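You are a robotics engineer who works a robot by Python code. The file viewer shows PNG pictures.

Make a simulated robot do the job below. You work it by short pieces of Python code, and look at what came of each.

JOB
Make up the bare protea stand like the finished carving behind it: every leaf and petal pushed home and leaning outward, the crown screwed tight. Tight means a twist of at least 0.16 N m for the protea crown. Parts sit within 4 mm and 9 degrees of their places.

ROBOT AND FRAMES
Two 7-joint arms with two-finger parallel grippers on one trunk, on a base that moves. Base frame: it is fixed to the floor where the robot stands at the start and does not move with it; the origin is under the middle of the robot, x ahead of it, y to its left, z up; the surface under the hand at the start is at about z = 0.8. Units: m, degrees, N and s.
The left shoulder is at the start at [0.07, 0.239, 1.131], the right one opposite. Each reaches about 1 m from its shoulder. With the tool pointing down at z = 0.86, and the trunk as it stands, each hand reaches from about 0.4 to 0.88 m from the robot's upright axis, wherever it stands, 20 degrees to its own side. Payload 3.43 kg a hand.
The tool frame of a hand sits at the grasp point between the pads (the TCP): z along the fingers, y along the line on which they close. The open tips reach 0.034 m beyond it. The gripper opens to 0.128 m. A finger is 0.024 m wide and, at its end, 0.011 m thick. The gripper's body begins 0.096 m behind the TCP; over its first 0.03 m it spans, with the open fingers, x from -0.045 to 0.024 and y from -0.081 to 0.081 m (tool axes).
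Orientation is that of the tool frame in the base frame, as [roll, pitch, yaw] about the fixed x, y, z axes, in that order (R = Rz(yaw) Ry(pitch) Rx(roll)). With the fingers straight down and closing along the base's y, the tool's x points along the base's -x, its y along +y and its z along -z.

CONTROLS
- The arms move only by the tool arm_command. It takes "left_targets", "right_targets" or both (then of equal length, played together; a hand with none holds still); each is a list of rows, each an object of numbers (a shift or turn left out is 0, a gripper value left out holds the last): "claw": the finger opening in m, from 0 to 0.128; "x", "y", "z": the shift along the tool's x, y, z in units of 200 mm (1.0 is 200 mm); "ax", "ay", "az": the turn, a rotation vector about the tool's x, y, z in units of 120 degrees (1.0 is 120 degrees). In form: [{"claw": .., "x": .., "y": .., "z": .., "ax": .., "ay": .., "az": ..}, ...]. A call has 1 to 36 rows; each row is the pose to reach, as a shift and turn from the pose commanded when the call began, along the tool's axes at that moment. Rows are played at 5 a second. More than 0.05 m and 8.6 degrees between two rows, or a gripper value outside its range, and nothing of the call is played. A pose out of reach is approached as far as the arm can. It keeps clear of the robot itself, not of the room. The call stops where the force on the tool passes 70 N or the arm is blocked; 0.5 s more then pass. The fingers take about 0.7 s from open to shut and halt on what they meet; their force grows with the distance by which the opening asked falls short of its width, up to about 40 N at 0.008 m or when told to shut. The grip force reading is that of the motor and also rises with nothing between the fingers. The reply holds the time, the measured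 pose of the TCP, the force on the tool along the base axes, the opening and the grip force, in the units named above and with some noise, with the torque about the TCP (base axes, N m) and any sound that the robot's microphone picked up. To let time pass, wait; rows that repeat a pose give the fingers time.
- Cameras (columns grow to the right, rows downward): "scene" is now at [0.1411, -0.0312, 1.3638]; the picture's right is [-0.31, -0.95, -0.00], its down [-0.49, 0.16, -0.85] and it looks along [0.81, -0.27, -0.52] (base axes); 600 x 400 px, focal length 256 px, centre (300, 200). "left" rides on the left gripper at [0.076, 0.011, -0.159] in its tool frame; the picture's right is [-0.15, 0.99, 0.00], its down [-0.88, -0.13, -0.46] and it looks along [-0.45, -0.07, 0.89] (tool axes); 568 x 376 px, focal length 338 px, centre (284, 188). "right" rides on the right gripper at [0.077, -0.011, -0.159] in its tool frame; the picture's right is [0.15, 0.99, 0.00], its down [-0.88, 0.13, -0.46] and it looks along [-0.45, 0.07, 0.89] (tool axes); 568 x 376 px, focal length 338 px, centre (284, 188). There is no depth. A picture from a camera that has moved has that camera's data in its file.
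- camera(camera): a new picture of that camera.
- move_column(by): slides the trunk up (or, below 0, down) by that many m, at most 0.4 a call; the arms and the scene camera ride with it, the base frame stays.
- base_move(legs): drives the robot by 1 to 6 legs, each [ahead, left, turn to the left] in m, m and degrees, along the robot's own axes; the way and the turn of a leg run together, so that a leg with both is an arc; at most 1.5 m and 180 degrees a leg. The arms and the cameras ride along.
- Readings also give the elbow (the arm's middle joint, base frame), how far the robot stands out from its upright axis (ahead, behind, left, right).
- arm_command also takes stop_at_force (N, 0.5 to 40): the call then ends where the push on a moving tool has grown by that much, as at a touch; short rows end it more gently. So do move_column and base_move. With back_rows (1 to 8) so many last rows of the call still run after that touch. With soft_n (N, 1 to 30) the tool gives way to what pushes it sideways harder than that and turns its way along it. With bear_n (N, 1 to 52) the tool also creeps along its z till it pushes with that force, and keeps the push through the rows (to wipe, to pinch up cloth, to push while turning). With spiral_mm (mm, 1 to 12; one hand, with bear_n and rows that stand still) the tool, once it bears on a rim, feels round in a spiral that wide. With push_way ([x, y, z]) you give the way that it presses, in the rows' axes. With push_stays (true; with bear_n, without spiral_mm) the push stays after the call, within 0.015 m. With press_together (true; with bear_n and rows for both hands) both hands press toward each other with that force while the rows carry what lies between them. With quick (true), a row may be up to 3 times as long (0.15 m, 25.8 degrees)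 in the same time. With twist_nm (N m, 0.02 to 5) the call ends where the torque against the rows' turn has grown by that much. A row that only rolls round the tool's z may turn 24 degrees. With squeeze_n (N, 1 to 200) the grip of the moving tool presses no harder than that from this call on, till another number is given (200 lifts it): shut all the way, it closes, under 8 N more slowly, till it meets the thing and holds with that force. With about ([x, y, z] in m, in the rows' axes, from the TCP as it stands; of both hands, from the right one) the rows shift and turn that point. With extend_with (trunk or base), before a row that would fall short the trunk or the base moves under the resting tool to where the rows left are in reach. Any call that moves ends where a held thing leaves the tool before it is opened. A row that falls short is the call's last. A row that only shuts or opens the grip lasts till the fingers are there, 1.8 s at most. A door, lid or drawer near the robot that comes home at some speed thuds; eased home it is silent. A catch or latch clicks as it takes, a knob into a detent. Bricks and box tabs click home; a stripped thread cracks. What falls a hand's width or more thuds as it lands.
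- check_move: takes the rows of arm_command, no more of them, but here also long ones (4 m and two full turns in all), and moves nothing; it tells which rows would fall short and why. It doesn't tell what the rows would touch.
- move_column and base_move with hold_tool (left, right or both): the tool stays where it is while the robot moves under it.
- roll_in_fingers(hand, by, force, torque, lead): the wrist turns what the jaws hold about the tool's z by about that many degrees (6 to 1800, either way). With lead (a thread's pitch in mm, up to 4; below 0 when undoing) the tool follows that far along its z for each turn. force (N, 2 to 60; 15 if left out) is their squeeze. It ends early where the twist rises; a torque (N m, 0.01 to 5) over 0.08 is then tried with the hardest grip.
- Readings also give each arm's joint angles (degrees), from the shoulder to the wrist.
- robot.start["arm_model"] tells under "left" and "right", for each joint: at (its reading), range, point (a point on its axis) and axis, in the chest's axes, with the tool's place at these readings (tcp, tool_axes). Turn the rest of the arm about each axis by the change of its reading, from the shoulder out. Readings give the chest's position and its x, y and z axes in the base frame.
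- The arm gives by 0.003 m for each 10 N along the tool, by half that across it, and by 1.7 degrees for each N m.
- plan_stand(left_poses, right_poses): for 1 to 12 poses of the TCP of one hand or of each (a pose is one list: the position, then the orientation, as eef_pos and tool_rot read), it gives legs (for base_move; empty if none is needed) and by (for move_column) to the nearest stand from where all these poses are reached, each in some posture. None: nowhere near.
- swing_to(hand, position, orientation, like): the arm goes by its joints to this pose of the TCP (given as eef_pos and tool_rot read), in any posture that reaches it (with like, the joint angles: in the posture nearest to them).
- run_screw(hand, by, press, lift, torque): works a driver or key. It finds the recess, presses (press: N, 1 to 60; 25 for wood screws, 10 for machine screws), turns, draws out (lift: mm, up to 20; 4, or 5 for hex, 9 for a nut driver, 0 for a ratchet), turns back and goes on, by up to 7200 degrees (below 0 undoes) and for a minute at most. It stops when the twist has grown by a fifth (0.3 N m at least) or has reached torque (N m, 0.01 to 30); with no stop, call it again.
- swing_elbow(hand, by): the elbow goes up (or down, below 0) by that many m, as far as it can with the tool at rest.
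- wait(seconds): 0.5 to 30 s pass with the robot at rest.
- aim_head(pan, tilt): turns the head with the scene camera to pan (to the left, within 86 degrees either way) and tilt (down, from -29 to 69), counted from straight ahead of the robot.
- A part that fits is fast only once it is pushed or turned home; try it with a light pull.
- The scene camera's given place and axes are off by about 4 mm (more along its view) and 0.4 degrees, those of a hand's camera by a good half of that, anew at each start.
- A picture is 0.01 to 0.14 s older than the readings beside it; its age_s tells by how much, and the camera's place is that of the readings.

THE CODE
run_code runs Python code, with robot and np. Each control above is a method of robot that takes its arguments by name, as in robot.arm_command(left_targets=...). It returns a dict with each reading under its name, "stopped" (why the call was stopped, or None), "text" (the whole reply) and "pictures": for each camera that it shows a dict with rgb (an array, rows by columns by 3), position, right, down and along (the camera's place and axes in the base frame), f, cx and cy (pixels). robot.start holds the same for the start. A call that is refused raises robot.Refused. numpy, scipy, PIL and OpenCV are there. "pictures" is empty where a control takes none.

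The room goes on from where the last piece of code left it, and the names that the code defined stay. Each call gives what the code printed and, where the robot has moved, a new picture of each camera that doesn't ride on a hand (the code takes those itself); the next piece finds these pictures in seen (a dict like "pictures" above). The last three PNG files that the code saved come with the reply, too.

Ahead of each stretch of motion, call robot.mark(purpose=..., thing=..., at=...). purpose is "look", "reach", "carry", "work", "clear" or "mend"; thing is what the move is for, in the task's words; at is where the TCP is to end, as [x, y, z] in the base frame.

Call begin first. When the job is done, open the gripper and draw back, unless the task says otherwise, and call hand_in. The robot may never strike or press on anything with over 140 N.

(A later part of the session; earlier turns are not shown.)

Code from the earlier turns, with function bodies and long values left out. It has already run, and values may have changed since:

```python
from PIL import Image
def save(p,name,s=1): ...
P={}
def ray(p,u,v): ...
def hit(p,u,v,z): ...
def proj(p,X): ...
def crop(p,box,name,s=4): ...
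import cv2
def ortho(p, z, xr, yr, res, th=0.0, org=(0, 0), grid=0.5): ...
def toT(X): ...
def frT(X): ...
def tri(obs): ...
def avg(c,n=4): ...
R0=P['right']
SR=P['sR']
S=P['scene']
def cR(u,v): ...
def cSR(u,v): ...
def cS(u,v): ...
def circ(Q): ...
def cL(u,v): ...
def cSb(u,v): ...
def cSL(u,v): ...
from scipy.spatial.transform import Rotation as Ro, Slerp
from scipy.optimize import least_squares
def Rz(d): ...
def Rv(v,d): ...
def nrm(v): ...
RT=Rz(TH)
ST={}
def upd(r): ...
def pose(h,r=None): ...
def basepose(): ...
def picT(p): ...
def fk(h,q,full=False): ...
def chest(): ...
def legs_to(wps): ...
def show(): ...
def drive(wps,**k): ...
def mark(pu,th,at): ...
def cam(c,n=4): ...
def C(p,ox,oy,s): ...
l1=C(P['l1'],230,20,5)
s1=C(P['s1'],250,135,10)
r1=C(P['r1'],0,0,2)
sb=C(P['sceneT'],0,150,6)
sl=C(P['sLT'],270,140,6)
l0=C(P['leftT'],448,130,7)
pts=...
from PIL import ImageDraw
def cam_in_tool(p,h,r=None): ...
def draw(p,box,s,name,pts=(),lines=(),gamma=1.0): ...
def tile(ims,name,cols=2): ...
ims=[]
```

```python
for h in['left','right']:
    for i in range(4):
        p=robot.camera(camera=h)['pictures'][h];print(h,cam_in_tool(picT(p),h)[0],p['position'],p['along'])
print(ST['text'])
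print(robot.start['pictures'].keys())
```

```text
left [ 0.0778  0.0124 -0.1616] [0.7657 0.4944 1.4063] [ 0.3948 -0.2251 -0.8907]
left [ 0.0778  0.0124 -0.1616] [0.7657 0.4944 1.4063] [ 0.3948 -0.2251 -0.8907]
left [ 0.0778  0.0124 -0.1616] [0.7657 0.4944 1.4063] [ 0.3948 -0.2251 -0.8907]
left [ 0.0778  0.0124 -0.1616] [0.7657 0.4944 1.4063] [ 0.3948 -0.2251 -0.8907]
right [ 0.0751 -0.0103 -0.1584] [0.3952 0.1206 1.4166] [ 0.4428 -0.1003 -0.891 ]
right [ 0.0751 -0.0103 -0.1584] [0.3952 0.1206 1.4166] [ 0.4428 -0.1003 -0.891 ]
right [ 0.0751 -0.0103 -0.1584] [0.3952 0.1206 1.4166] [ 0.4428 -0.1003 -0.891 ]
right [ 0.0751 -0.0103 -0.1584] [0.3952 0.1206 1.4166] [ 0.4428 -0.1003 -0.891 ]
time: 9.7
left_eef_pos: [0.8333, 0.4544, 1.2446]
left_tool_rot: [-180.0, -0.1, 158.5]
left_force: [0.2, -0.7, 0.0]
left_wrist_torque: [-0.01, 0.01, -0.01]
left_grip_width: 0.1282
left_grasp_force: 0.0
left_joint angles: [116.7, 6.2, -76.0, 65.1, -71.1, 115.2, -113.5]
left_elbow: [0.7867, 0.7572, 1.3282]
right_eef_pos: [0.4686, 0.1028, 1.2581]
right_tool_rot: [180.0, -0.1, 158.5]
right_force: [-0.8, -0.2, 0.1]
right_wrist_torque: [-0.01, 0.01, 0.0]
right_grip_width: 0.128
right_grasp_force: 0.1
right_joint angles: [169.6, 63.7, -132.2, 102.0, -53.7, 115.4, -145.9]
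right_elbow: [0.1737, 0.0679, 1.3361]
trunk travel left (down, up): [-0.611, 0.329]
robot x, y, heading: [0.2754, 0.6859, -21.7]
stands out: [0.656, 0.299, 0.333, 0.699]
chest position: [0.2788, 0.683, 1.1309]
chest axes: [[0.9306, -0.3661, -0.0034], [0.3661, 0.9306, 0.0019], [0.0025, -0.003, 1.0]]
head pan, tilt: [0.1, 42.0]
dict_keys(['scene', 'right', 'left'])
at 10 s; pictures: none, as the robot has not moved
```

```python
NOM={}
for h,sg in[('left',1),('right',-1)]:
    al=nrm([-0.4508,-sg*0.0668,0.8901]);ri=nrm([-sg*0.1465,0.9892,0]);ri=nrm(ri-al*(ri@al));NOM[h]=(np.array([0.0765,sg*0.0113,-0.159]),np.c_[ri,np.cross(al,ri),al])
CAL={c:np.zeros(6) for c in['scene','left','right']}
def Rc(p): 
    M=np.c_[p['right'],p['down'],p['along']];U,_,V=np.linalg.svd(M);return U@V
def corr(p,c,extra=None):
    R=Rc(p);q=dict(p);pos=p['position']+R@c[:3];R=R@Ro.from_rotvec(c[3:]).as_matrix()
    if extra is not None:
        pos=pos+extra[:3];R=Ro.from_rotvec(extra[3:]).as_matrix()@R
    q['position']=pos;q['right'],q['down'],q['along']=R.T;return q
def toolcam(h,c=None):
    t,R=NOM[h];return corr(dict(position=t,right=R[:,0],down=R[:,1],along=R[:,2],f=337.5,cx=284.,cy=188.),CAL[h] if c is None else c)
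CAMOF={'sceneT':'scene','sRT':'scene','sLT':'scene','leftT':'left','rightT':'right','s1':'scene','l1':'left','r1':'right'}
OBS=[]
def keyof(p): return [k for k in CAMOF if P[k] is p][0]
for k,o in pts.items():
    if k=='cornerNR2': continue
    for p,u,v in o: OBS.append((keyof(p),k,u,v,0.5))
for n,o in {'O1tip':[cR(357,62),cSR(808,232),cS(1100,447)],'O8tip':[cR(90,352),cSR(722,135),cS(990,307)],'s_near':[cR(623,875),cS(150,451),cSR(203,508)],'s_left':[cR(556,1005),cS(97,367),cSR(125,443)],'I6tip':[cR(585,885),cSR(325,127),cS(485,157)]}.items():
    for (p,u,v) in o: OBS.append(({id(R0):'rightT',id(SR):'sRT',id(S):'sceneT'}[id(p)],n,u,v,0.5))
# dark tray corners, seen from both stands
for n,o in {'trayNR':[('l1',80/2,285/2),('r1',529/2,408/2),('leftT',601/2,266/2),('s1',929/2,424/2)],'trayNL':[('l1',388/2,167/2),('leftT',943/2,283/2),('s1',725/2,455/2)]}.items():
    for k,u,v in o: OBS.append((k,n,u,v,0.8))
FOBS=[('left',0.128,-1,1,178.75,153.75),('left',0.128,-1,-1,189.25,186.5),('left',0.128,1,1,392.25,124.1),('left',0.128,1,-1,392.25,160),
('right',0.128,-1,1,180,122.4),('right',0.128,-1,-1,180,159.25),('right',0.128,1,1,397.1,153),('right',0.128,1,-1,386.25,186.5)]
EX={};PT={}
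def bundle(verbose=True):
    global FG
    ims=sorted({o[0] for o in OBS});ns=sorted({o[1] for o in OBS});cs=['scene','left','right']
    X0=[tri([(P[o[0]],o[2],o[3]) for o in OBS if o[1]==n])[0] for n in ns]
    x0=np.r_[np.zeros(18+3+6*len(ims)),np.ravel(X0)]
    def un(x): return {c:x[6*i:6*i+6] for i,c in enumerate(cs)},x[18:21],{k:x[21+6*i:27+6*i] for i,k in enumerate(ims)},dict(zip(ns,x[21+6*len(ims):].reshape(-1,3)))
    def res(x):
        cal,fg,ex,X=un(x);Q={k:corr(P[k],cal[CAMOF[k]],ex[k]) for k in ims};r=[]
        for k,n,u,v,s in OBS: r+=list((proj(Q[k],X[n])-[u,v])/s)
        T={h:toolcam(h,cal[h]) for h in['left','right']}
        for h,w,sy,sx,u,v in FOBS: r+=list((proj(T[h],[sx*(0.012+fg[0]),sy*(w/2+fg[1]),0.034+fg[2]])-[u,v])/0.4)
        for c in cs:
            m=1 if c=='scene' else 0.6
            r+=list(cal[c]/(m*np.array([.003,.003,.005,.005,.005,.005])))
        r+=list(fg/[0.0005,0.0003,0.001])
        for k in ims: r+=list(ex[k]/np.array([.0015,.0015,.001,.0015,.0015,.002]))
        return np.array(r)
    s=least_squares(res,x0,loss='soft_l1',x_scale=1e-3);cal,FG,ex,X=un(s.x);CAL.update(cal);EX.update(ex);PT.update(X)
    if verbose:
        for c in cs: print(c,cal[c][:3]*1000,np.degrees(cal[c][3:]))
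        print('fg',FG*1000);r=res(s.x)
        print('big',[(o[0],o[1],r[2*i:2*i+2].round(1)) for i,o in enumerate(OBS) if np.abs(r[2*i:2*i+2]).max()>2]);print('fing',r[2*len(OBS):2*len(OBS)+2*len(FOBS)].round(1))
        for k in ims: print(k,(ex[k][:3]*1000).round(1),np.degrees(ex[k][3:]).round(2))
def Q(k): return corr(P[k],CAL[CAMOF[k]],EX.get(k))
bundle()
for n in PT: print(n,PT[n])
```

```text
scene [-3.8255 -0.6028 -5.9785] [-0.0003 -0.1798  0.3813]
left [-0.5926 -0.1303  1.1512] [-0.035  -0.1385 -0.1914]
right [-1.4918 -0.3488  4.6553] [-0.14   -0.2472  0.0321]
fg [-0.6192  0.0215 -0.254 ]
big [('r1', 'Broot', array([-0.2,  2. ]))]
fing [ 0.4 -0.4 -0.4  0.4  0.  -0.1  0.   0.   0.2  0.1 -0.2 -0.6 -0.1 -0.1  0.1  0.4]
l1 [ 0.1 -0.9 -0. ] [-0.02  0.01  0.03]
leftT [ 0.9 -0.4 -0. ] [-0.03 -0.03 -0.01]
r1 [-0.  -0.7 -0.2] [-0.04 -0.01 -0.02]
rightT [0.6 0.7 0.1] [ 0.02 -0.03  0.02]
s1 [-0.4  0.6 -0.1] [ 0.03  0.04 -0.06]
sLT [-0.1  0.9  0.3] [ 0.05 -0.02  0.08]
sRT [-0.4 -0.3 -0. ] [-0.01  0.04 -0.03]
sceneT [-0.6  0.   0.1] [ 0.02 -0.01  0.01]
Aroot [0.6496 0.7113 0.8207]
Atip [0.5553 0.7123 0.8932]
Broot [0.6505 0.7907 0.8206]
Btip [0.5561 0.792  0.8932]
I6tip [ 0.7139 -0.3567  1.121 ]
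O1tip [ 0.5637 -0.4728  1.0913]
O8tip [ 0.6543 -0.5092  1.0929]
cornerFL [0.9779 0.8426 0.8219]
cornerFR [0.9734 0.6542 0.8239]
cornerNL [0.6199 0.8468 0.8183]
cornerNR [0.6174 0.6571 0.8204]
p1root [0.7577 0.6833 0.8204]
p1tip [0.6871 0.6856 0.9119]
p2tip [0.6871 0.7505 0.9127]
p3tip [0.7819 0.6848 0.911 ]
p6tip [0.8769 0.6844 0.91  ]
s_left [ 1.0229 -0.3704  0.8365]
s_near [ 0.9245 -0.3687  0.8393]
trayNL [0.6069 0.5777 0.8165]
trayNR [0.6686 0.2702 0.815 ]
at 10 s; pictures: none, as the robot has not moved
```

```python
from scipy.spatial import cKDTree
from scipy.interpolate import PchipInterpolator
def contour(p,box,fn,lvl,s=8):
    a=Image.fromarray(p['rgb']).crop(box);a=np.array(a.resize((a.width*s,a.height*s),Image.BICUBIC)).astype(float)
    m=(fn(a)>lvl).astype(np.uint8);cs,_=cv2.findContours(m,cv2.RETR_LIST,cv2.CHAIN_APPROX_NONE)
    return [(c[:,0,:]+0.5)/s+np.array(box[:2]) for c in cs if len(c)>12*s]
green=lambda a:(a[...,1]-a[...,0])/(a[...,1]+a[...,0]+1)
def blade(par,root,az,n=60):
    th0,th1,L=par[:3];s=np.linspace(0,1,n);th=np.radians(th0+(th1-th0)*s)
    r=np.r_[0,np.cumsum(np.sin((th[1:]+th[:-1])/2))]*L/(n-1);z=np.r_[0,np.cumsum(np.cos((th[1:]+th[:-1])/2))]*L/(n-1)
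    w=PchipInterpolator([0,.1,.25,.45,.65,.85,1],np.r_[0.005,par[3:8],0.001])(s)
    e=np.array([np.cos(np.radians(az)),np.sin(np.radians(az)),0]);t=np.cross([0,0,1],e)
    c=root+r[:,None]*e+z[:,None]*[0,0,1]
    return c,c+w[:,None]*t,c-w[:,None]*t
data=[]
for k,box in[('l1',(245,25,345,105)),('r1',(480,195,568,240)),('leftT',(520,140,568,190))]:
    cs=contour(P[k],box,green,0.10)
    pts_=np.vstack(cs)[::6]
    pts_=pts_[(pts_[:,0]>box[0]+1)&(pts_[:,0]<box[2]-1)&(pts_[:,1]>box[1]+1)&(pts_[:,1]<box[3]-1)]
    data.append((k,pts_))
def res(x):
    r=[]
    B=[blade(x[:8],PT[n+'root'],179.4,200) for n in 'AB']
    for k,q in data:
        E=np.vstack([proj(Q(k),np.vstack(b[1:])) for b in B]);r+=list(cKDTree(E).query(q)[0])
    for b,n in zip(B,'AB'): r+=list((b[0][-1]-PT[n+'tip'])*3000)
    return np.array(r)
s=least_squares(res,[35,70,0.122,0.007,0.014,0.021,0.022,0.014],loss='cauchy',f_scale=0.5,x_scale=[5,5,.005]+[.002]*5);LEAF=s.x;print(LEAF)
B=[blade(LEAF,PT[n+'root'],179.4) for n in 'AB'];Ls=[x for b in B for x in b]
tile([draw(Q('l1'),(245,25,345,105),6,None,lines=Ls),draw(Q('r1'),(468,180,568,260),6,None,lines=Ls),draw(Q('s1'),(265,195,335,245),8,None,lines=Ls),draw(Q('sceneT'),(0,230,100,300),6,None,lines=Ls),draw(Q('sLT'),(315,190,375,240),9,None,lines=Ls)],'a.png')
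```

```text
[34.1452 48.3419  0.1222 -0.1932  0.004   0.0161  0.022  -0.0315]
at 10 s; pictures: a.png
```

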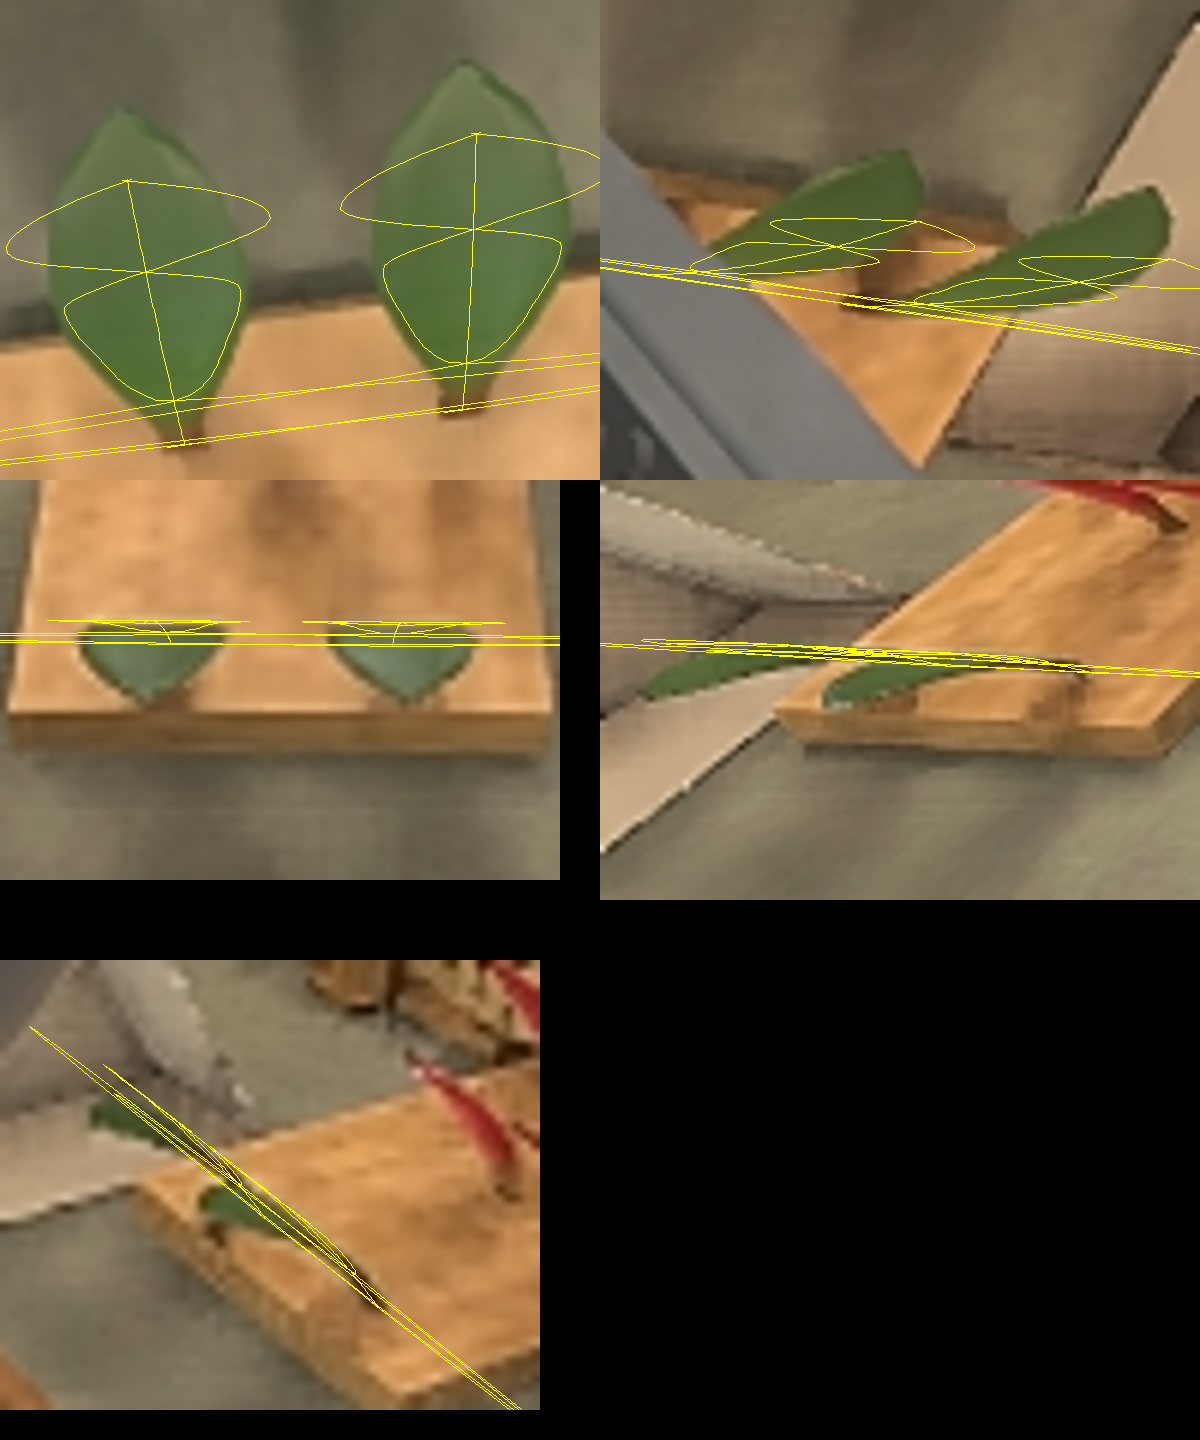

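```python
def blade(par,root,az,n=60):
    s=np.linspace(0,1,n);th=np.radians(np.interp(s,[0,.33,.66,1],par[:4]));L=par[4]
    r=np.r_[0,np.cumsum(np.sin((th[1:]+th[:-1])/2))]*L/(n-1);z=np.r_[0,np.cumsum(np.cos((th[1:]+th[:-1])/2))]*L/(n-1)
    w=PchipInterpolator([0,.1,.25,.45,.65,.85,1],np.r_[0.005,par[5:10],0.001])(s)
    e=np.array([np.cos(np.radians(az)),np.sin(np.radians(az)),0]);t=np.cross([0,0,1],e)
    c=root+r[:,None]*e+z[:,None]*[0,0,1]
    return c,c+w[:,None]*t,c-w[:,None]*t
r1c=C(P['r1'],470,190,12);sc=C(P['sceneT'],0,235,12)
man=[('l1',[l1(*q)[1:] for q in [(145,145),(120,190),(115,240),(125,295),(160,340),(205,382),(247,370),(270,320),(283,260),(270,200),(235,150),(425,115),(395,165),(386,220),(395,275),(420,315),(442,348),(483,345),(520,295),(550,225),(540,165),(505,110)]]),
('r1',[r1c(*q)[1:] for q in [(600,470),(700,425),(800,368),(900,320),(1000,280),(1120,320),(1100,390),(1000,455),(900,487),(800,503),(700,511),(600,510),(627,260),(590,340),(500,395),(400,425),(300,440),(300,315),(400,245),(500,200)]]),
('sceneT',[sc(*q)[1:] for q in [(200,355),(300,328),(400,308),(140,315),(220,283),(560,378),(660,345),(760,322),(860,320),(490,320),(700,293),(860,298)]]),
('s1',[s1(*q)[1:] for q in [(248,792),(275,845),(410,835),(435,790),(562,792),(595,845),(720,840),(748,795),(340,782),(660,782)]]),
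('leftT',[l0(*q)[1:] for q in [(620,310),(700,258),(780,208),(830,180),(620,347),(720,335),(830,316)]])]
def res(x):
    r=[]
    B=[blade(x,PT[n+'root'],179.4,200) for n in 'AB']
    for k,q in man:
        E=np.vstack([proj(Q(k),np.vstack(b[1:] if k not in('s1',) else b)) for b in B]);r+=list(cKDTree(E).query(np.array(q))[0])
    for b,n in zip(B,'AB'): r+=list((b[0][-1]-PT[n+'tip'])*1000)
    r+=[(x[0]-2*x[1]+x[2])*0.05,(x[1]-2*x[2]+x[3])*0.05]
    return np.array(r)
s=least_squares(res,[35,45,57,70,0.122,0.007,0.014,0.021,0.022,0.014],loss='soft_l1',f_scale=0.5,x_scale=[5]*4+[.005]+[.002]*5,bounds=([0]*4+[.1]+[.003]*5,[90]*4+[.14]+[.03]*5));LEAF=s.x;print(LEAF,s.cost)
B=[blade(LEAF,PT[n+'root'],179.4) for n in 'AB'];Ls=[x for b in B for x in b]
tile([draw(Q('l1'),(245,25,345,105),6,None,lines=Ls),draw(Q('r1'),(468,180,568,260),6,None,lines=Ls),draw(Q('s1'),(265,195,335,245),8,None,lines=Ls),draw(Q('sceneT'),(0,230,100,300),6,None,lines=Ls)],'a.png')
```

```text
[25.5396 42.7298 56.9546 88.547   0.1245  0.0053  0.0109  0.0192  0.0244  0.0192] 6.081538949468601
at 10 s; pictures: a.png
```

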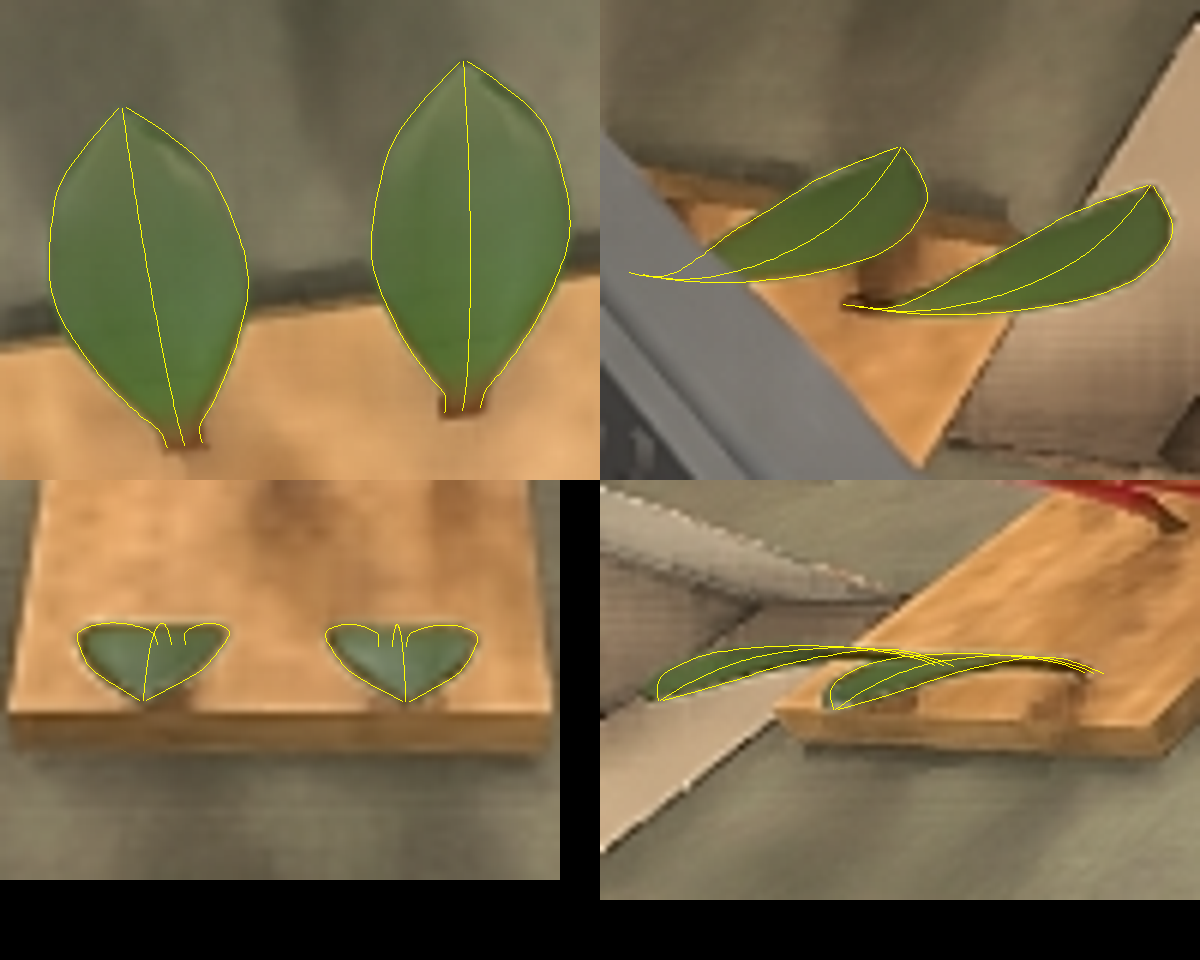

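```python
def T2(*o): 
    X,e=tri([(Q(k),u/2,v/2) for k,u,v in o]);return X,np.round(e,4)
print('card top',T2(('l1',845,77),('s1',480,323)))
print('card foot',T2(('l1',732,240),('s1',525,410)))
print('base near',hit(Q('s1'),510/2,514/2,0.803))
# hand outline in the start picture
p=Q('sceneT');t,R=pose('left',robot.start)
def boxl(t,R,x,y,z):
    L=[]
    for zz in z: L.append([t+R@np.array([a,b,zz]) for a,b in[(x[0],y[0]),(x[0],y[1]),(x[1],y[1]),(x[1],y[0]),(x[0],y[0])]])
    for a in x:
        for b in y: L.append([t+R@np.array([a,b,zz]) for zz in z])
    return L
Ls=boxl(t,R,(-.045,.024),(-.081,.081),(-.096,-.126))+boxl(t,R,(-.045,.024),(-.081,.081),(-.126,-.16))
i1=draw(p,(110,0,280,170),4,None,lines=Ls,pts=[t+R@NOM['left'][0]])
p=Q('sRT');t,R=pose('right',robot.start)
Ls=boxl(t,R,(-.045,.024),(-.081,.081),(-.096,-.126))+boxl(t,R,(-.045,.024),(-.081,.081),(-.126,-.16))
i2=draw(p,(170,0,340,170),4,None,lines=Ls,pts=[t+R@NOM['right'][0]])
tile([i1,i2],'a.png')
```

```text
card top (array([0.5608, 0.8672, 1.0662]), array([0.0006, 0.0006]))
card foot (array([0.7119, 0.8679, 0.8046]), array([0.001, 0.001]))
base near [0.52  0.866 0.803]
at 10 s; pictures: a.png
```

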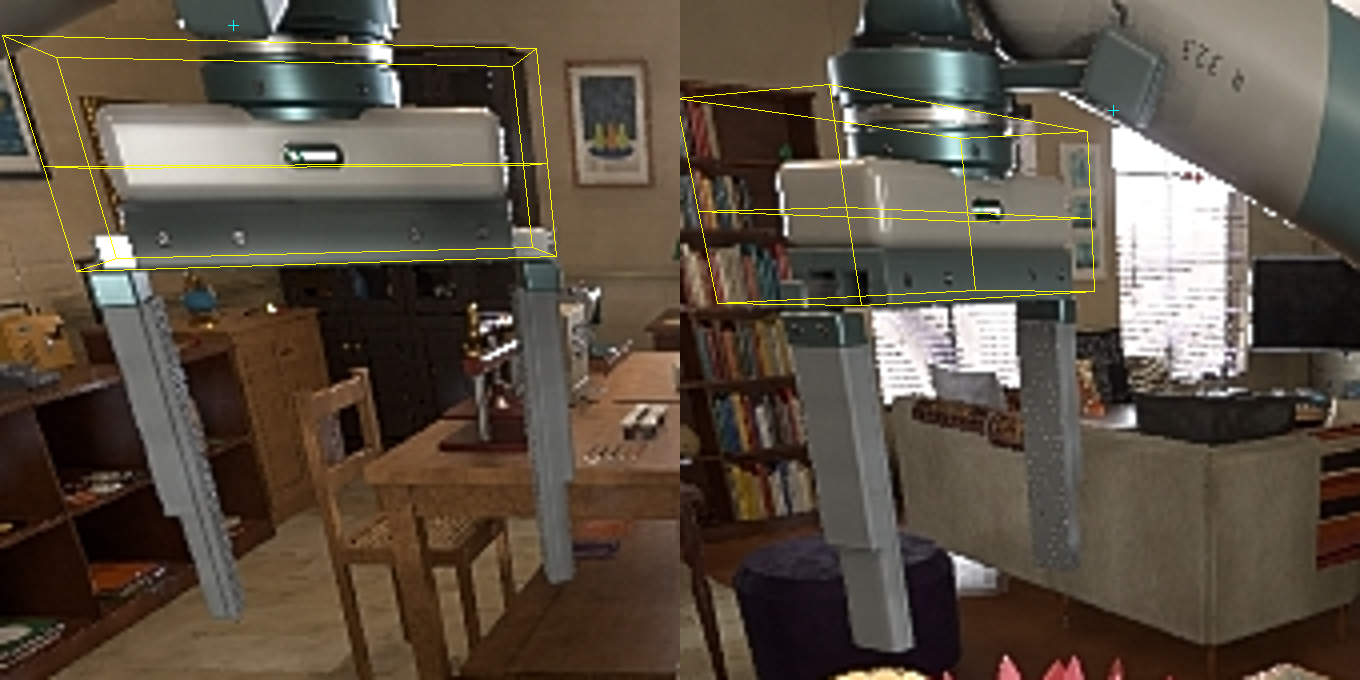

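```python
from scipy.interpolate import CubicSpline
CMD={};CLAW={'left':0.128,'right':0.128}
def sync(hs=('left','right')):
    for h in hs: CMD[h]=pose(h)
sync()
def ang(R1,R2): return np.degrees(np.linalg.norm(Ro.from_matrix(R1.T@R2).as_rotvec()))
def curve(h,wps,dv=0.04,dw=8.0):
    W=[(CMD[h][0],CMD[h][1],CLAW[h])]
    for w in wps: W.append((np.array(w[0],float),W[-1][1] if w[1] is None else w[1],W[-1][2] if len(w)<3 or w[2] is None else w[2]))
    c=[0]
    for a,b in zip(W,W[1:]): c.append(c[-1]+max(np.linalg.norm(b[0]-a[0])/dv,ang(a[1],b[1])/dw,1e-3))
    c=np.array(c);fp=PchipInterpolator(c,np.array([w[0] for w in W]));fr=Slerp(c,Ro.from_matrix([w[1] for w in W]))
    u=np.linspace(0,c[-1],600);p=fp(u);R=fr(u)
    d=np.maximum(np.linalg.norm(np.diff(p,axis=0),axis=1)/dv,np.degrees((R[:-1].inv()*R[1:]).magnitude())/dw)+1e-9;s=np.r_[0,np.cumsum(d)]
    def at(f):
        x=min(np.interp(f*s[-1],s,u),c[-1]);return fp(x),fr(x).as_matrix(),float(np.interp(x,c,[w[2] for w in W]))
    return at,s[-1]
def ease(n,m):
    v=np.ones(n)
    for i in range(min(m,n)): f=(i+1)/(m+1);v[i]=min(v[i],f);v[-1-i]=min(v[-1-i],f)
    return np.cumsum(v)/v.sum(),v.sum()
def plan(W,dv=0.04,dw=8.0,m=2,n=None):
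    cv={h:curve(h,w,dv,dw) for h,w in W.items()};Lm=max(c[1] for c in cv.values())
    if n is None:
        n=1
        while ease(n,m)[1]<Lm-1e-6: n+=1
    return {h:[c[0](f) for f in ease(n,m)[0]] for h,c in cv.items()}
def rows(h,seq,base=None,claw=True):
    p0,R0=base or CMD[h];o=[]
    for p,R,c in seq:
        d=R0.T@(p-p0)/0.2;a=np.degrees(Ro.from_matrix(R0.T@R).as_rotvec())/120
        r=dict(x=float(d[0]),y=float(d[1]),z=float(d[2]),ax=float(a[0]),ay=float(a[1]),az=float(a[2]))
        if claw: r['claw']=float(np.clip(c,0,0.128))
        o.append(r)
    return o
def check(W,**k):
    pl=plan(W,**k);n=len(list(pl.values())[0]);idx=np.unique(np.linspace(0,n-1,min(n,36)).round().astype(int))
    r=robot.check_move(**{h+'_targets':rows(h,[s[i] for i in idx]) for h,s in pl.items()});print(n,r['text']);return r
LOG=[]
def play(pl,**k):
    n=len(list(pl.values())[0]);nc=(n+35)//36;per=(n+nc-1)//nc
    for i in range(0,n,per):
        a={h+'_targets':rows(h,s[i:i+per],claw=any(abs(x[2]-CLAW[h])>1e-6 for x in s[i:i+per])) for h,s in pl.items()}
        r=upd(robot.arm_command(**a,**k));LOG.append(r['text'])
        for h,s in pl.items(): e=s[i:i+per][-1];CMD[h]=(e[0],e[1]);CLAW[h]=e[2]
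        if r['stopped']: sync(pl.keys());print('STOPPED',r['stopped']);break
    extra=[l for l in r['text'].split('\n') if not l.startswith(('time','left_','right_','trunk tr','robot x','stands','chest','head pan'))]
    if extra: print(extra)
    return r
def go(W,dv=0.04,dw=8.0,m=2,n=None,**k): return play(plan(W,dv,dw,m,n),**k)
def err(h):
    p,R=pose(h);return 'err mm %s deg %s'%(((p-CMD[h][0])*1000).round(1),np.degrees(Ro.from_matrix(R@CMD[h][1].T).as_rotvec()).round(2))
def evec(az): return np.array([np.cos(np.radians(az)),np.sin(np.radians(az)),0])
ZZ=np.array([0,0,1.])
def edgeR(az,tilt,inner=True):
    e=evec(az);t=np.radians(tilt);z=-(e*np.sin(t)+ZZ*np.cos(t));x=(-e*np.cos(t)+ZZ*np.sin(t))*(1 if inner else -1)
    return np.c_[x,np.cross(z,x),z]
c,_,_=blade(LEAF,np.zeros(3),0,101);print(c[[50,60,65,70,100]])
RL=edgeR(179.4,30)
def leafgrip(root,az,R): return root+evec(az)*c[65][0]+ZZ*c[65][2]-R[:,2]*0.015
gB=leafgrip(PT['Broot'],179.4,RL);gA=leafgrip(PT['Aroot'],179.4,RL);print(gA,gB)
for sg in(1,-1):
    for h,g in[('left',gB-RL[:,2]*0.07),('right',gA+[-0.12,-0.3,0.17])]:
        Rm=Rv([0,1,0],-15)@Rz(sg*90)@CMD[h][1]
        print(sg,h,end=' ');check({h:[((CMD[h][0]+g)/2+[-0.1,0,0.04] if h=='left' else (CMD[h][0]+g)/2,Rm),(g,RL,0.07)]})
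```

```text
[[0.0383 0.     0.0485]
 [0.0481 0.     0.0561]
 [0.0533 0.     0.0596]
 [0.0586 0.     0.0629]
 [0.0942 0.     0.0727]]
[0.5888 0.7119 0.8933] [0.5897 0.7914 0.8932]
1 left 25 every row is in reach
1 right 25 right hand would fall short: row 7, 8, 9, 10, 11, 12, 13, 14, 15, 16, 17, 18, 19, 20, 21, 22, 23, 24, 25 (row 7: joint 6, 7 at its end (1 is at the shoulder); short by 0.01 m and 8.0 degrees; another posture of the arm reaches the last pose; with extend_with the robot looks for a place from which the rows are in reach)
-1 left 25 left hand would fall short: row 14, 15, 16, 17, 18, 19, 20, 21, 22, 23, 24, 25 (row 14: joint 6, 7 at its end (1 is at the shoulder); short by 0.013 m and 8.0 degrees; another posture of the arm reaches the last pose; with extend_with the robot looks for a place from which the rows are in reach)
-1 right 25 right hand would fall short: row 25 (row 25: joint 6, 7 at its end (1 is at the shoulder); short by 0.002 m and 113.0 degrees; another posture of the arm reaches the last pose; with extend_with the robot looks for a place from which the rows are in reach)
at 10 s; pictures: scene
```

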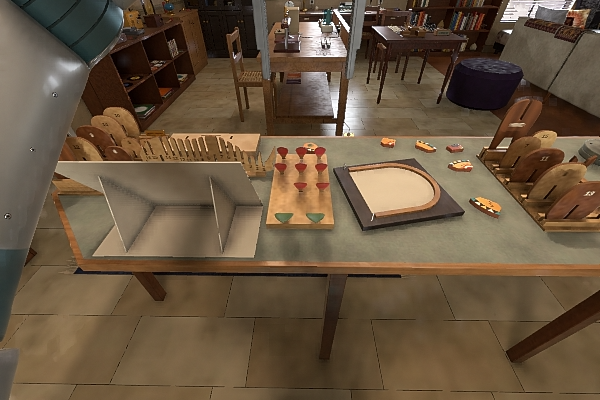

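```python
def rows(h,seq,base=None,claw=True):
    p0,R0=base or CMD[h];o=[];prev=np.zeros(3)
    for p,R,c in seq:
        d=R0.T@(p-p0)/0.2;a=np.degrees(Ro.from_matrix(R0.T@R).as_rotvec());n=np.linalg.norm(a)
        if n>90:
            b=a*(1-360/n)
            if np.linalg.norm(b-prev)<np.linalg.norm(a-prev): a=b
        prev=a;a=a/120
        r=dict(x=float(d[0]),y=float(d[1]),z=float(d[2]),ax=float(a[0]),ay=float(a[1]),az=float(a[2]))
        if claw: r['claw']=float(np.clip(c,0,0.128))
        o.append(r)
    return o
preB=gB-RL[:,2]*0.07; waitR=gA+[-0.10,-0.28,0.16]
WL=[([0.50,0.76,1.15],Rv([0,1,0],-12)@Rz(90)@CMD['left'][1],0.1),(gB-RL[:,2]*0.15,RL,0.072),(preB,RL,0.072)]
WR=[((CMD['right'][0]+waitR)/2,Rv([0,1,0],-15)@Rz(-90)@CMD['right'][1],0.1),(waitR,RL,0.072)]
check({'left':WL});check({'right':WR});check({'right':WR+[(gA-RL[:,2]*0.07,RL),(gA,RL)]});check({'left':WL+[(gB,RL)],'right':WR});
```

```text
27 every row is in reach
25 every row is in reach
35 every row is in reach
29 every row is in reach
at 10 s; pictures: scene
```

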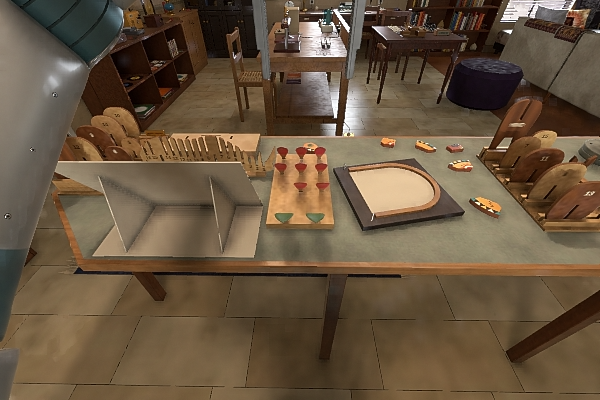

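```python
mark('reach','leaf',gB)
go({'left':WL,'right':WR});show();print(err('left'),err('right'))
def snap(k,c,n=3):
    P[k]=cam(c,n);CAMOF[k]=c;P[k]['cmd']={h:CMD[h] for h in CMD};P[k]['meas']={h:pose(h) for h in CMD};return Q(k)
snap('l2','left');snap('r2','right');snap('s2','scene')
print(NOM['left'][0],CMD['left'][1].T@(P['l2']['position']-CMD['left'][0]),CMD['right'][1].T@(P['r2']['position']-CMD['right'][0]))
draw(Q('l2'),(0,0,568,376),2,'a.png',lines=Ls if 0 else [x for b in B for x in b])
draw(Q('r2'),(0,0,568,376),2,'b.png',lines=[x for b in B for x in b])
```

```text
["left joints allow a turn about the tool's z of: [300.0, -70.0]", "right joints allow a turn about the tool's z of: [90.0, -250.0]"]
t 16.6 stopped None base [-0.0016  0.7391  0.3   ] chestz 1.1307
left [0.5526 0.7941 0.9554] F [ 0.5956 -0.4065 -0.1   ] w 0.072 0.1 q [124.1, 16.2, -123.8, 126.9, -108.2, 61.5, 113.1]
right [0.4893 0.4338 1.0527] F [-0.2051  0.2407 -0.3   ] w 0.072 0.0 q [139.3, 64.0, -121.3, 140.7, -95.6, 75.3, 76.2]
err mm [-2.2  2.4  1.6] deg [ 0.17 -0.1  -0.1 ] err mm [ 0.5  1.9 -0.6] deg [ 0.   0.1 -0.1]
[ 0.0765  0.0113 -0.159 ] [ 0.0753  0.0087 -0.1622] [ 0.0779 -0.0118 -0.16  ]
at 17 s; pictures: scene, a.png, b.png
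```

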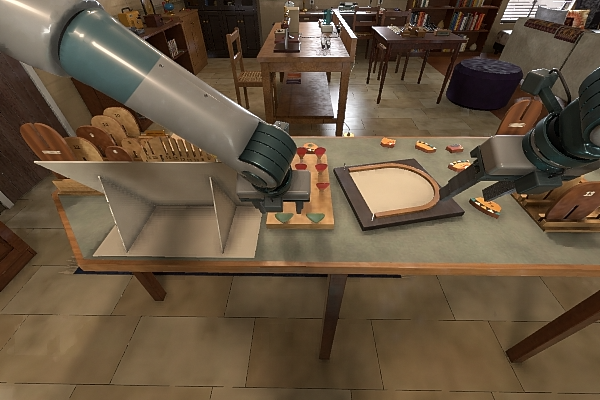

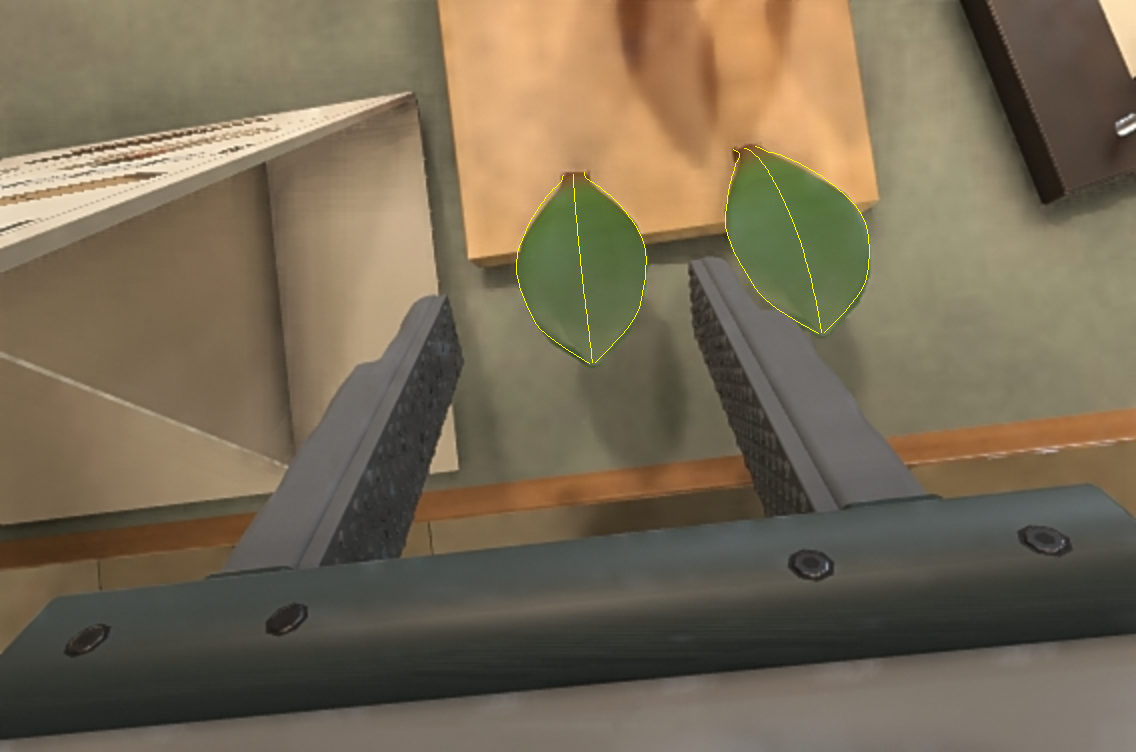

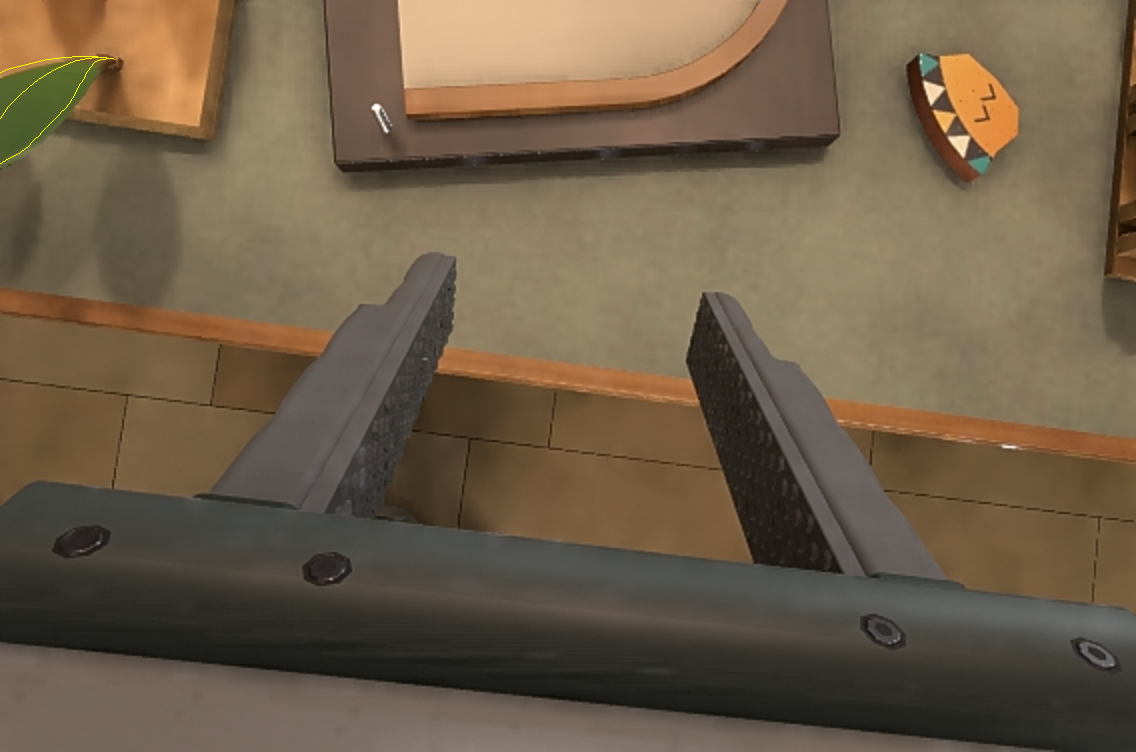

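```python
def tpose(h,p=None):
    p=p or picT(robot.camera(camera=h)['pictures'][h]);t,R=NOM[h];Rt=Rc(p)@R.T
    return p['position']-Rt@t,Rt
for h in CMD:
    p,R=tpose(h);print(h,(p-CMD[h][0])*1000,np.degrees(Ro.from_matrix(R@CMD[h][1].T).as_rotvec()),(p-pose(h)[0])*1000)
snap('l2','left',8);snap('r2','right',8)
tile([draw(Q('l2'),(270,72,310,102),15,None,gamma=.6),draw(Q('l2'),(355,60,395,90),15,None,gamma=.6),draw(Q('r2'),(30,16,70,46),15,None,gamma=.6),draw(Q('sRT'),(290,185,338,221),12.5,None,gamma=.6)],'a.png')
```

```text
left [-2.0882  3.2073  2.2953] [ 0.1867 -0.1655 -0.1616] [0.0731 0.8214 0.7286]
right [0.379  0.7063 1.5286] [0.048  0.1191 0.0766] [-0.1429 -1.179   2.1155]
at 17 s; pictures: a.png
```

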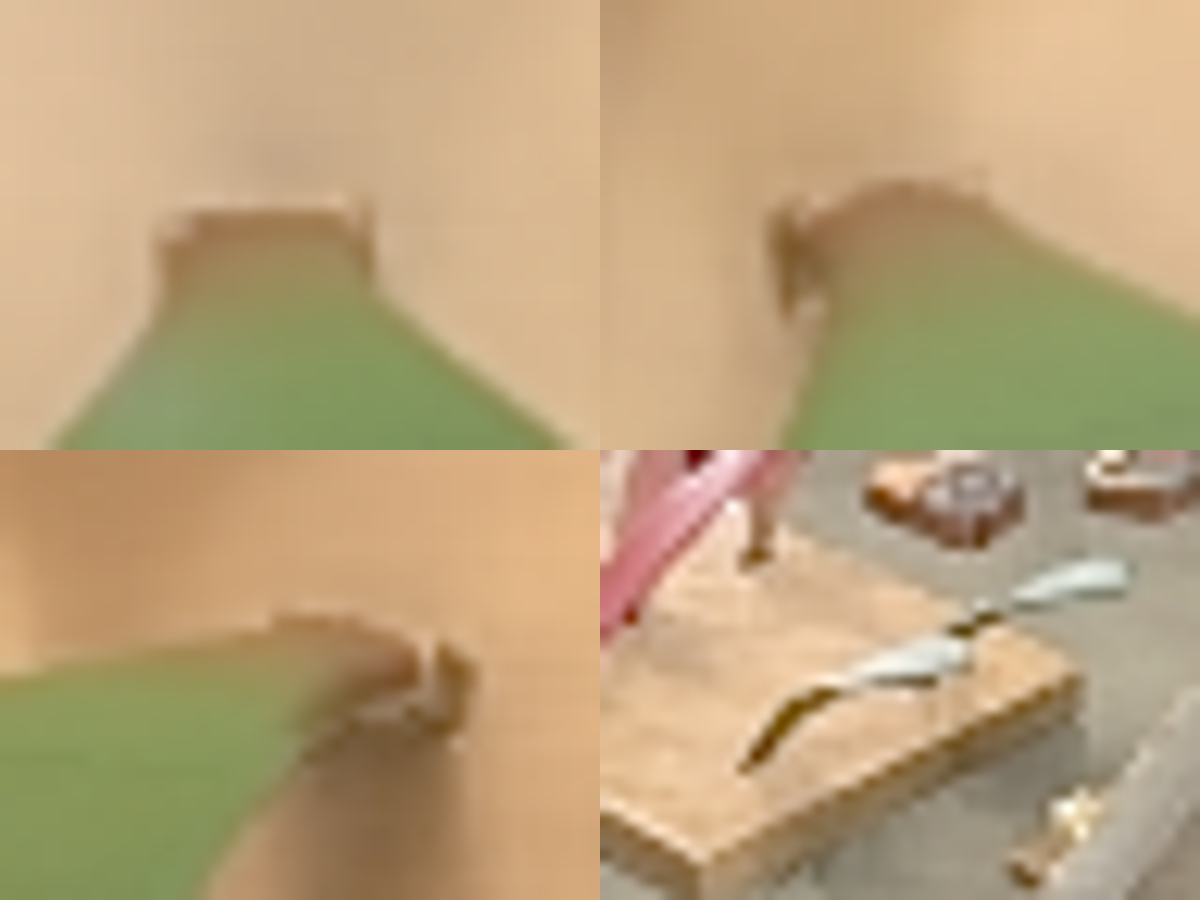

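```python
def sync(hs=('left','right')):
    for h in hs:
        p,R=tpose(h);p2,R2=pose(h)
        CMD[h]=(0.6*p+0.4*p2,Ro.from_matrix([R,R2]).mean().as_matrix())
sync()
q=Q('l2');tB=hit(q,270+265/15,72+230/15,0.8207);print(tB,PT['Broot'])
mark('reach','leaf',gB)
go({'left':[(gB-RL[:,2]*0.04,RL,0.064),(gB,RL,0.064)]},dv=0.02);print(err('left'))
snap('l3','left',4);draw(Q('l3'),(184,20,384,220),5,'a.png',lines=[x for b in B for x in b])
show()
```

```text
[0.65   0.7899 0.8207] [0.6505 0.7907 0.8206]
["left joints allow a turn about the tool's z of: [300.0, -100.0]"]
err mm [-1.2  0.  -1.3] deg [-0.08  0.2  -0.15]
t 18.3 stopped None base [-0.0016  0.7392  0.3   ] chestz 1.1304
left [0.5885 0.7914 0.8919] F [-0.0693 -1.4301  0.1   ] w 0.0639 0.1 q [116.5, 14.4, -127.6, 120.6, -115.6, 59.0, 113.6]
right [0.4896 0.4338 1.0525] F [-0.0553 -0.1302  0.4   ] w 0.072 0.1 q [139.4, 64.0, -121.3, 140.8, -95.6, 75.3, 76.2]
at 18 s; pictures: scene, a.png
```

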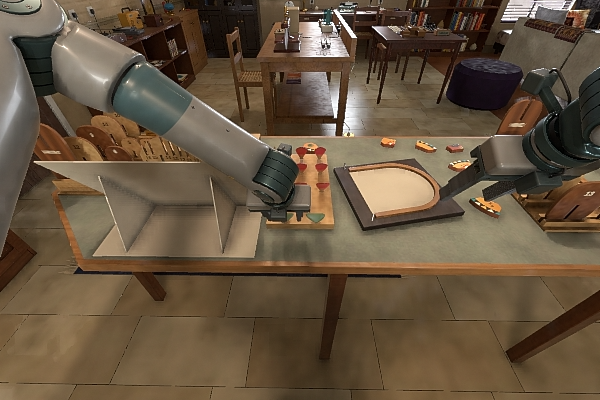

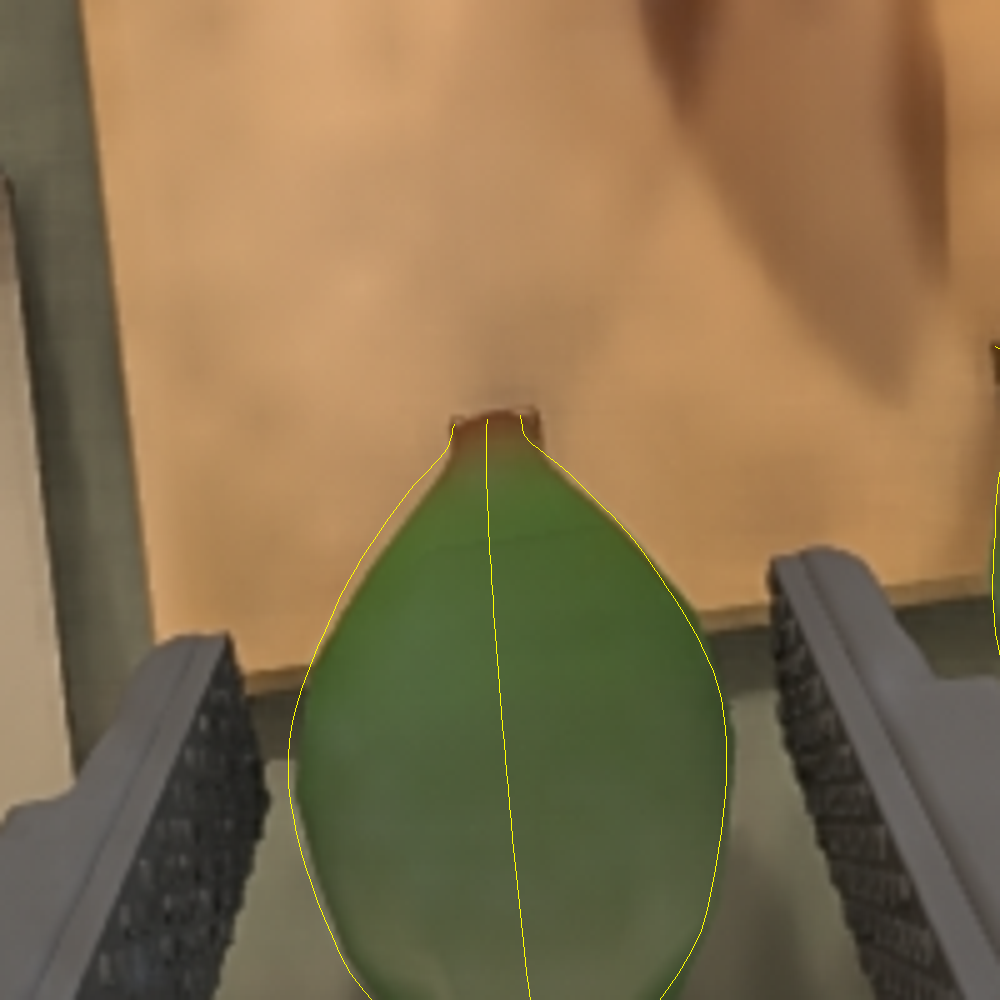

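```python
def FT(h): return RT.T@np.array(ST[h+'_force']),RT.T@np.array(ST[h+'_wrist_torque'])
def grip(h,w,n=1,**k):
    r=upd(robot.arm_command(**{h+'_targets':[{'claw':w}]*n},**k));CLAW[h]=w;LOG.append(r['text']);return r
grip('left',0.0,squeeze_n=30);print(ST['left_grip_width'],ST['left_grasp_force'],*FT('left'))
snap('l4','left',4)
mark('carry','leaf',gB+[0,0,0.06])
go({'left':[(gB+[0,0,0.004],RL)]},dv=0.002,m=0,stop_at_force=8);print(ST['left_grip_width'],*FT('left'),err('left'))
snap('l5','left',4)
tile([draw(Q(k),(224,70,344,210),5,None) for k in['l4','l5']],'a.png')
```

```text
0.048 19.9 [0.3887 0.3727 0.8   ] [-0.0278 -0.0112 -0.01  ]
["left joints allow a turn about the tool's z of: [300.0, -100.0]"]
0.0471 [-0.3531  0.0731  0.1   ] [ 0.0164  0.0929 -0.01  ] err mm [-0.8  0.8  1.6] deg [ 0.09  0.6  -0.05]
at 20 s; pictures: scene, a.png
```

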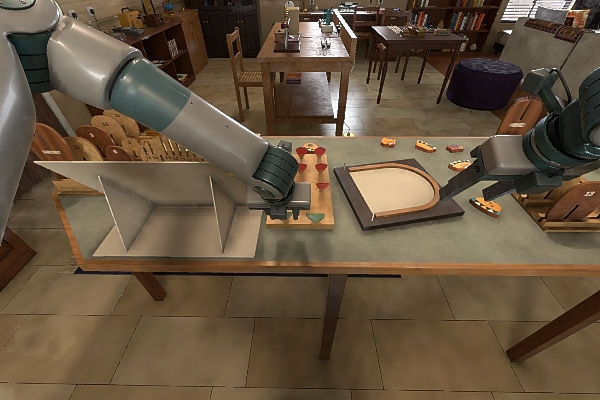

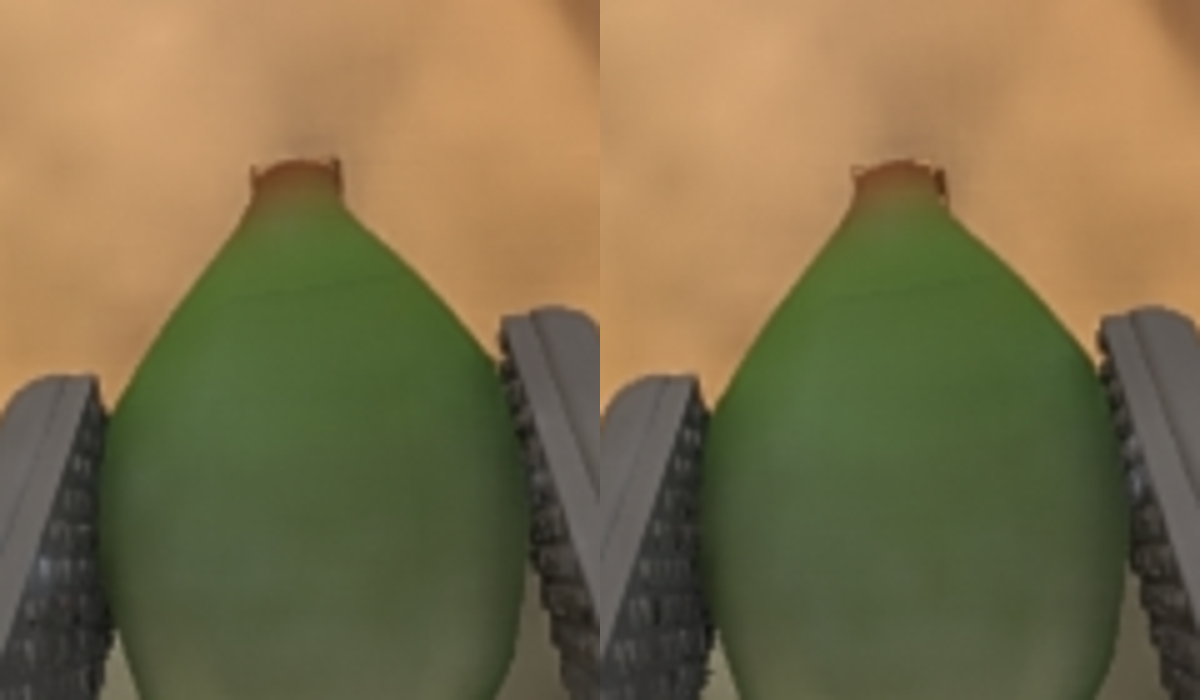

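```python
go({'left':[(gB+[0,0,0.035],RL)]},dv=0.005,m=0,stop_at_force=8);print(ST['left_grip_width'],ST['left_grasp_force'],*FT('left'),err('left'))
snap('l6','left',6);snap('r6','right',4);snap('s6','scene',4)
tile([draw(Q(k),(254,80,314,130),10,None,gamma=.8) for k in['l4','l6']]+[draw(Q('r6'),(0,0,120,100),5,None),draw(Q('s6'),(260,185,320,235),10,None)],'a.png')
```

```text
["left joints allow a turn about the tool's z of: [290.0, -70.0]"]
0.0471 26.9 [ 0.0375 -0.0927 -0.8   ] [-0.0037  0.0093  0.03  ] err mm [-0.6 -1.2 -0.5] deg [ 0.09  0.4  -0.05]
at 22 s; pictures: scene, a.png
```

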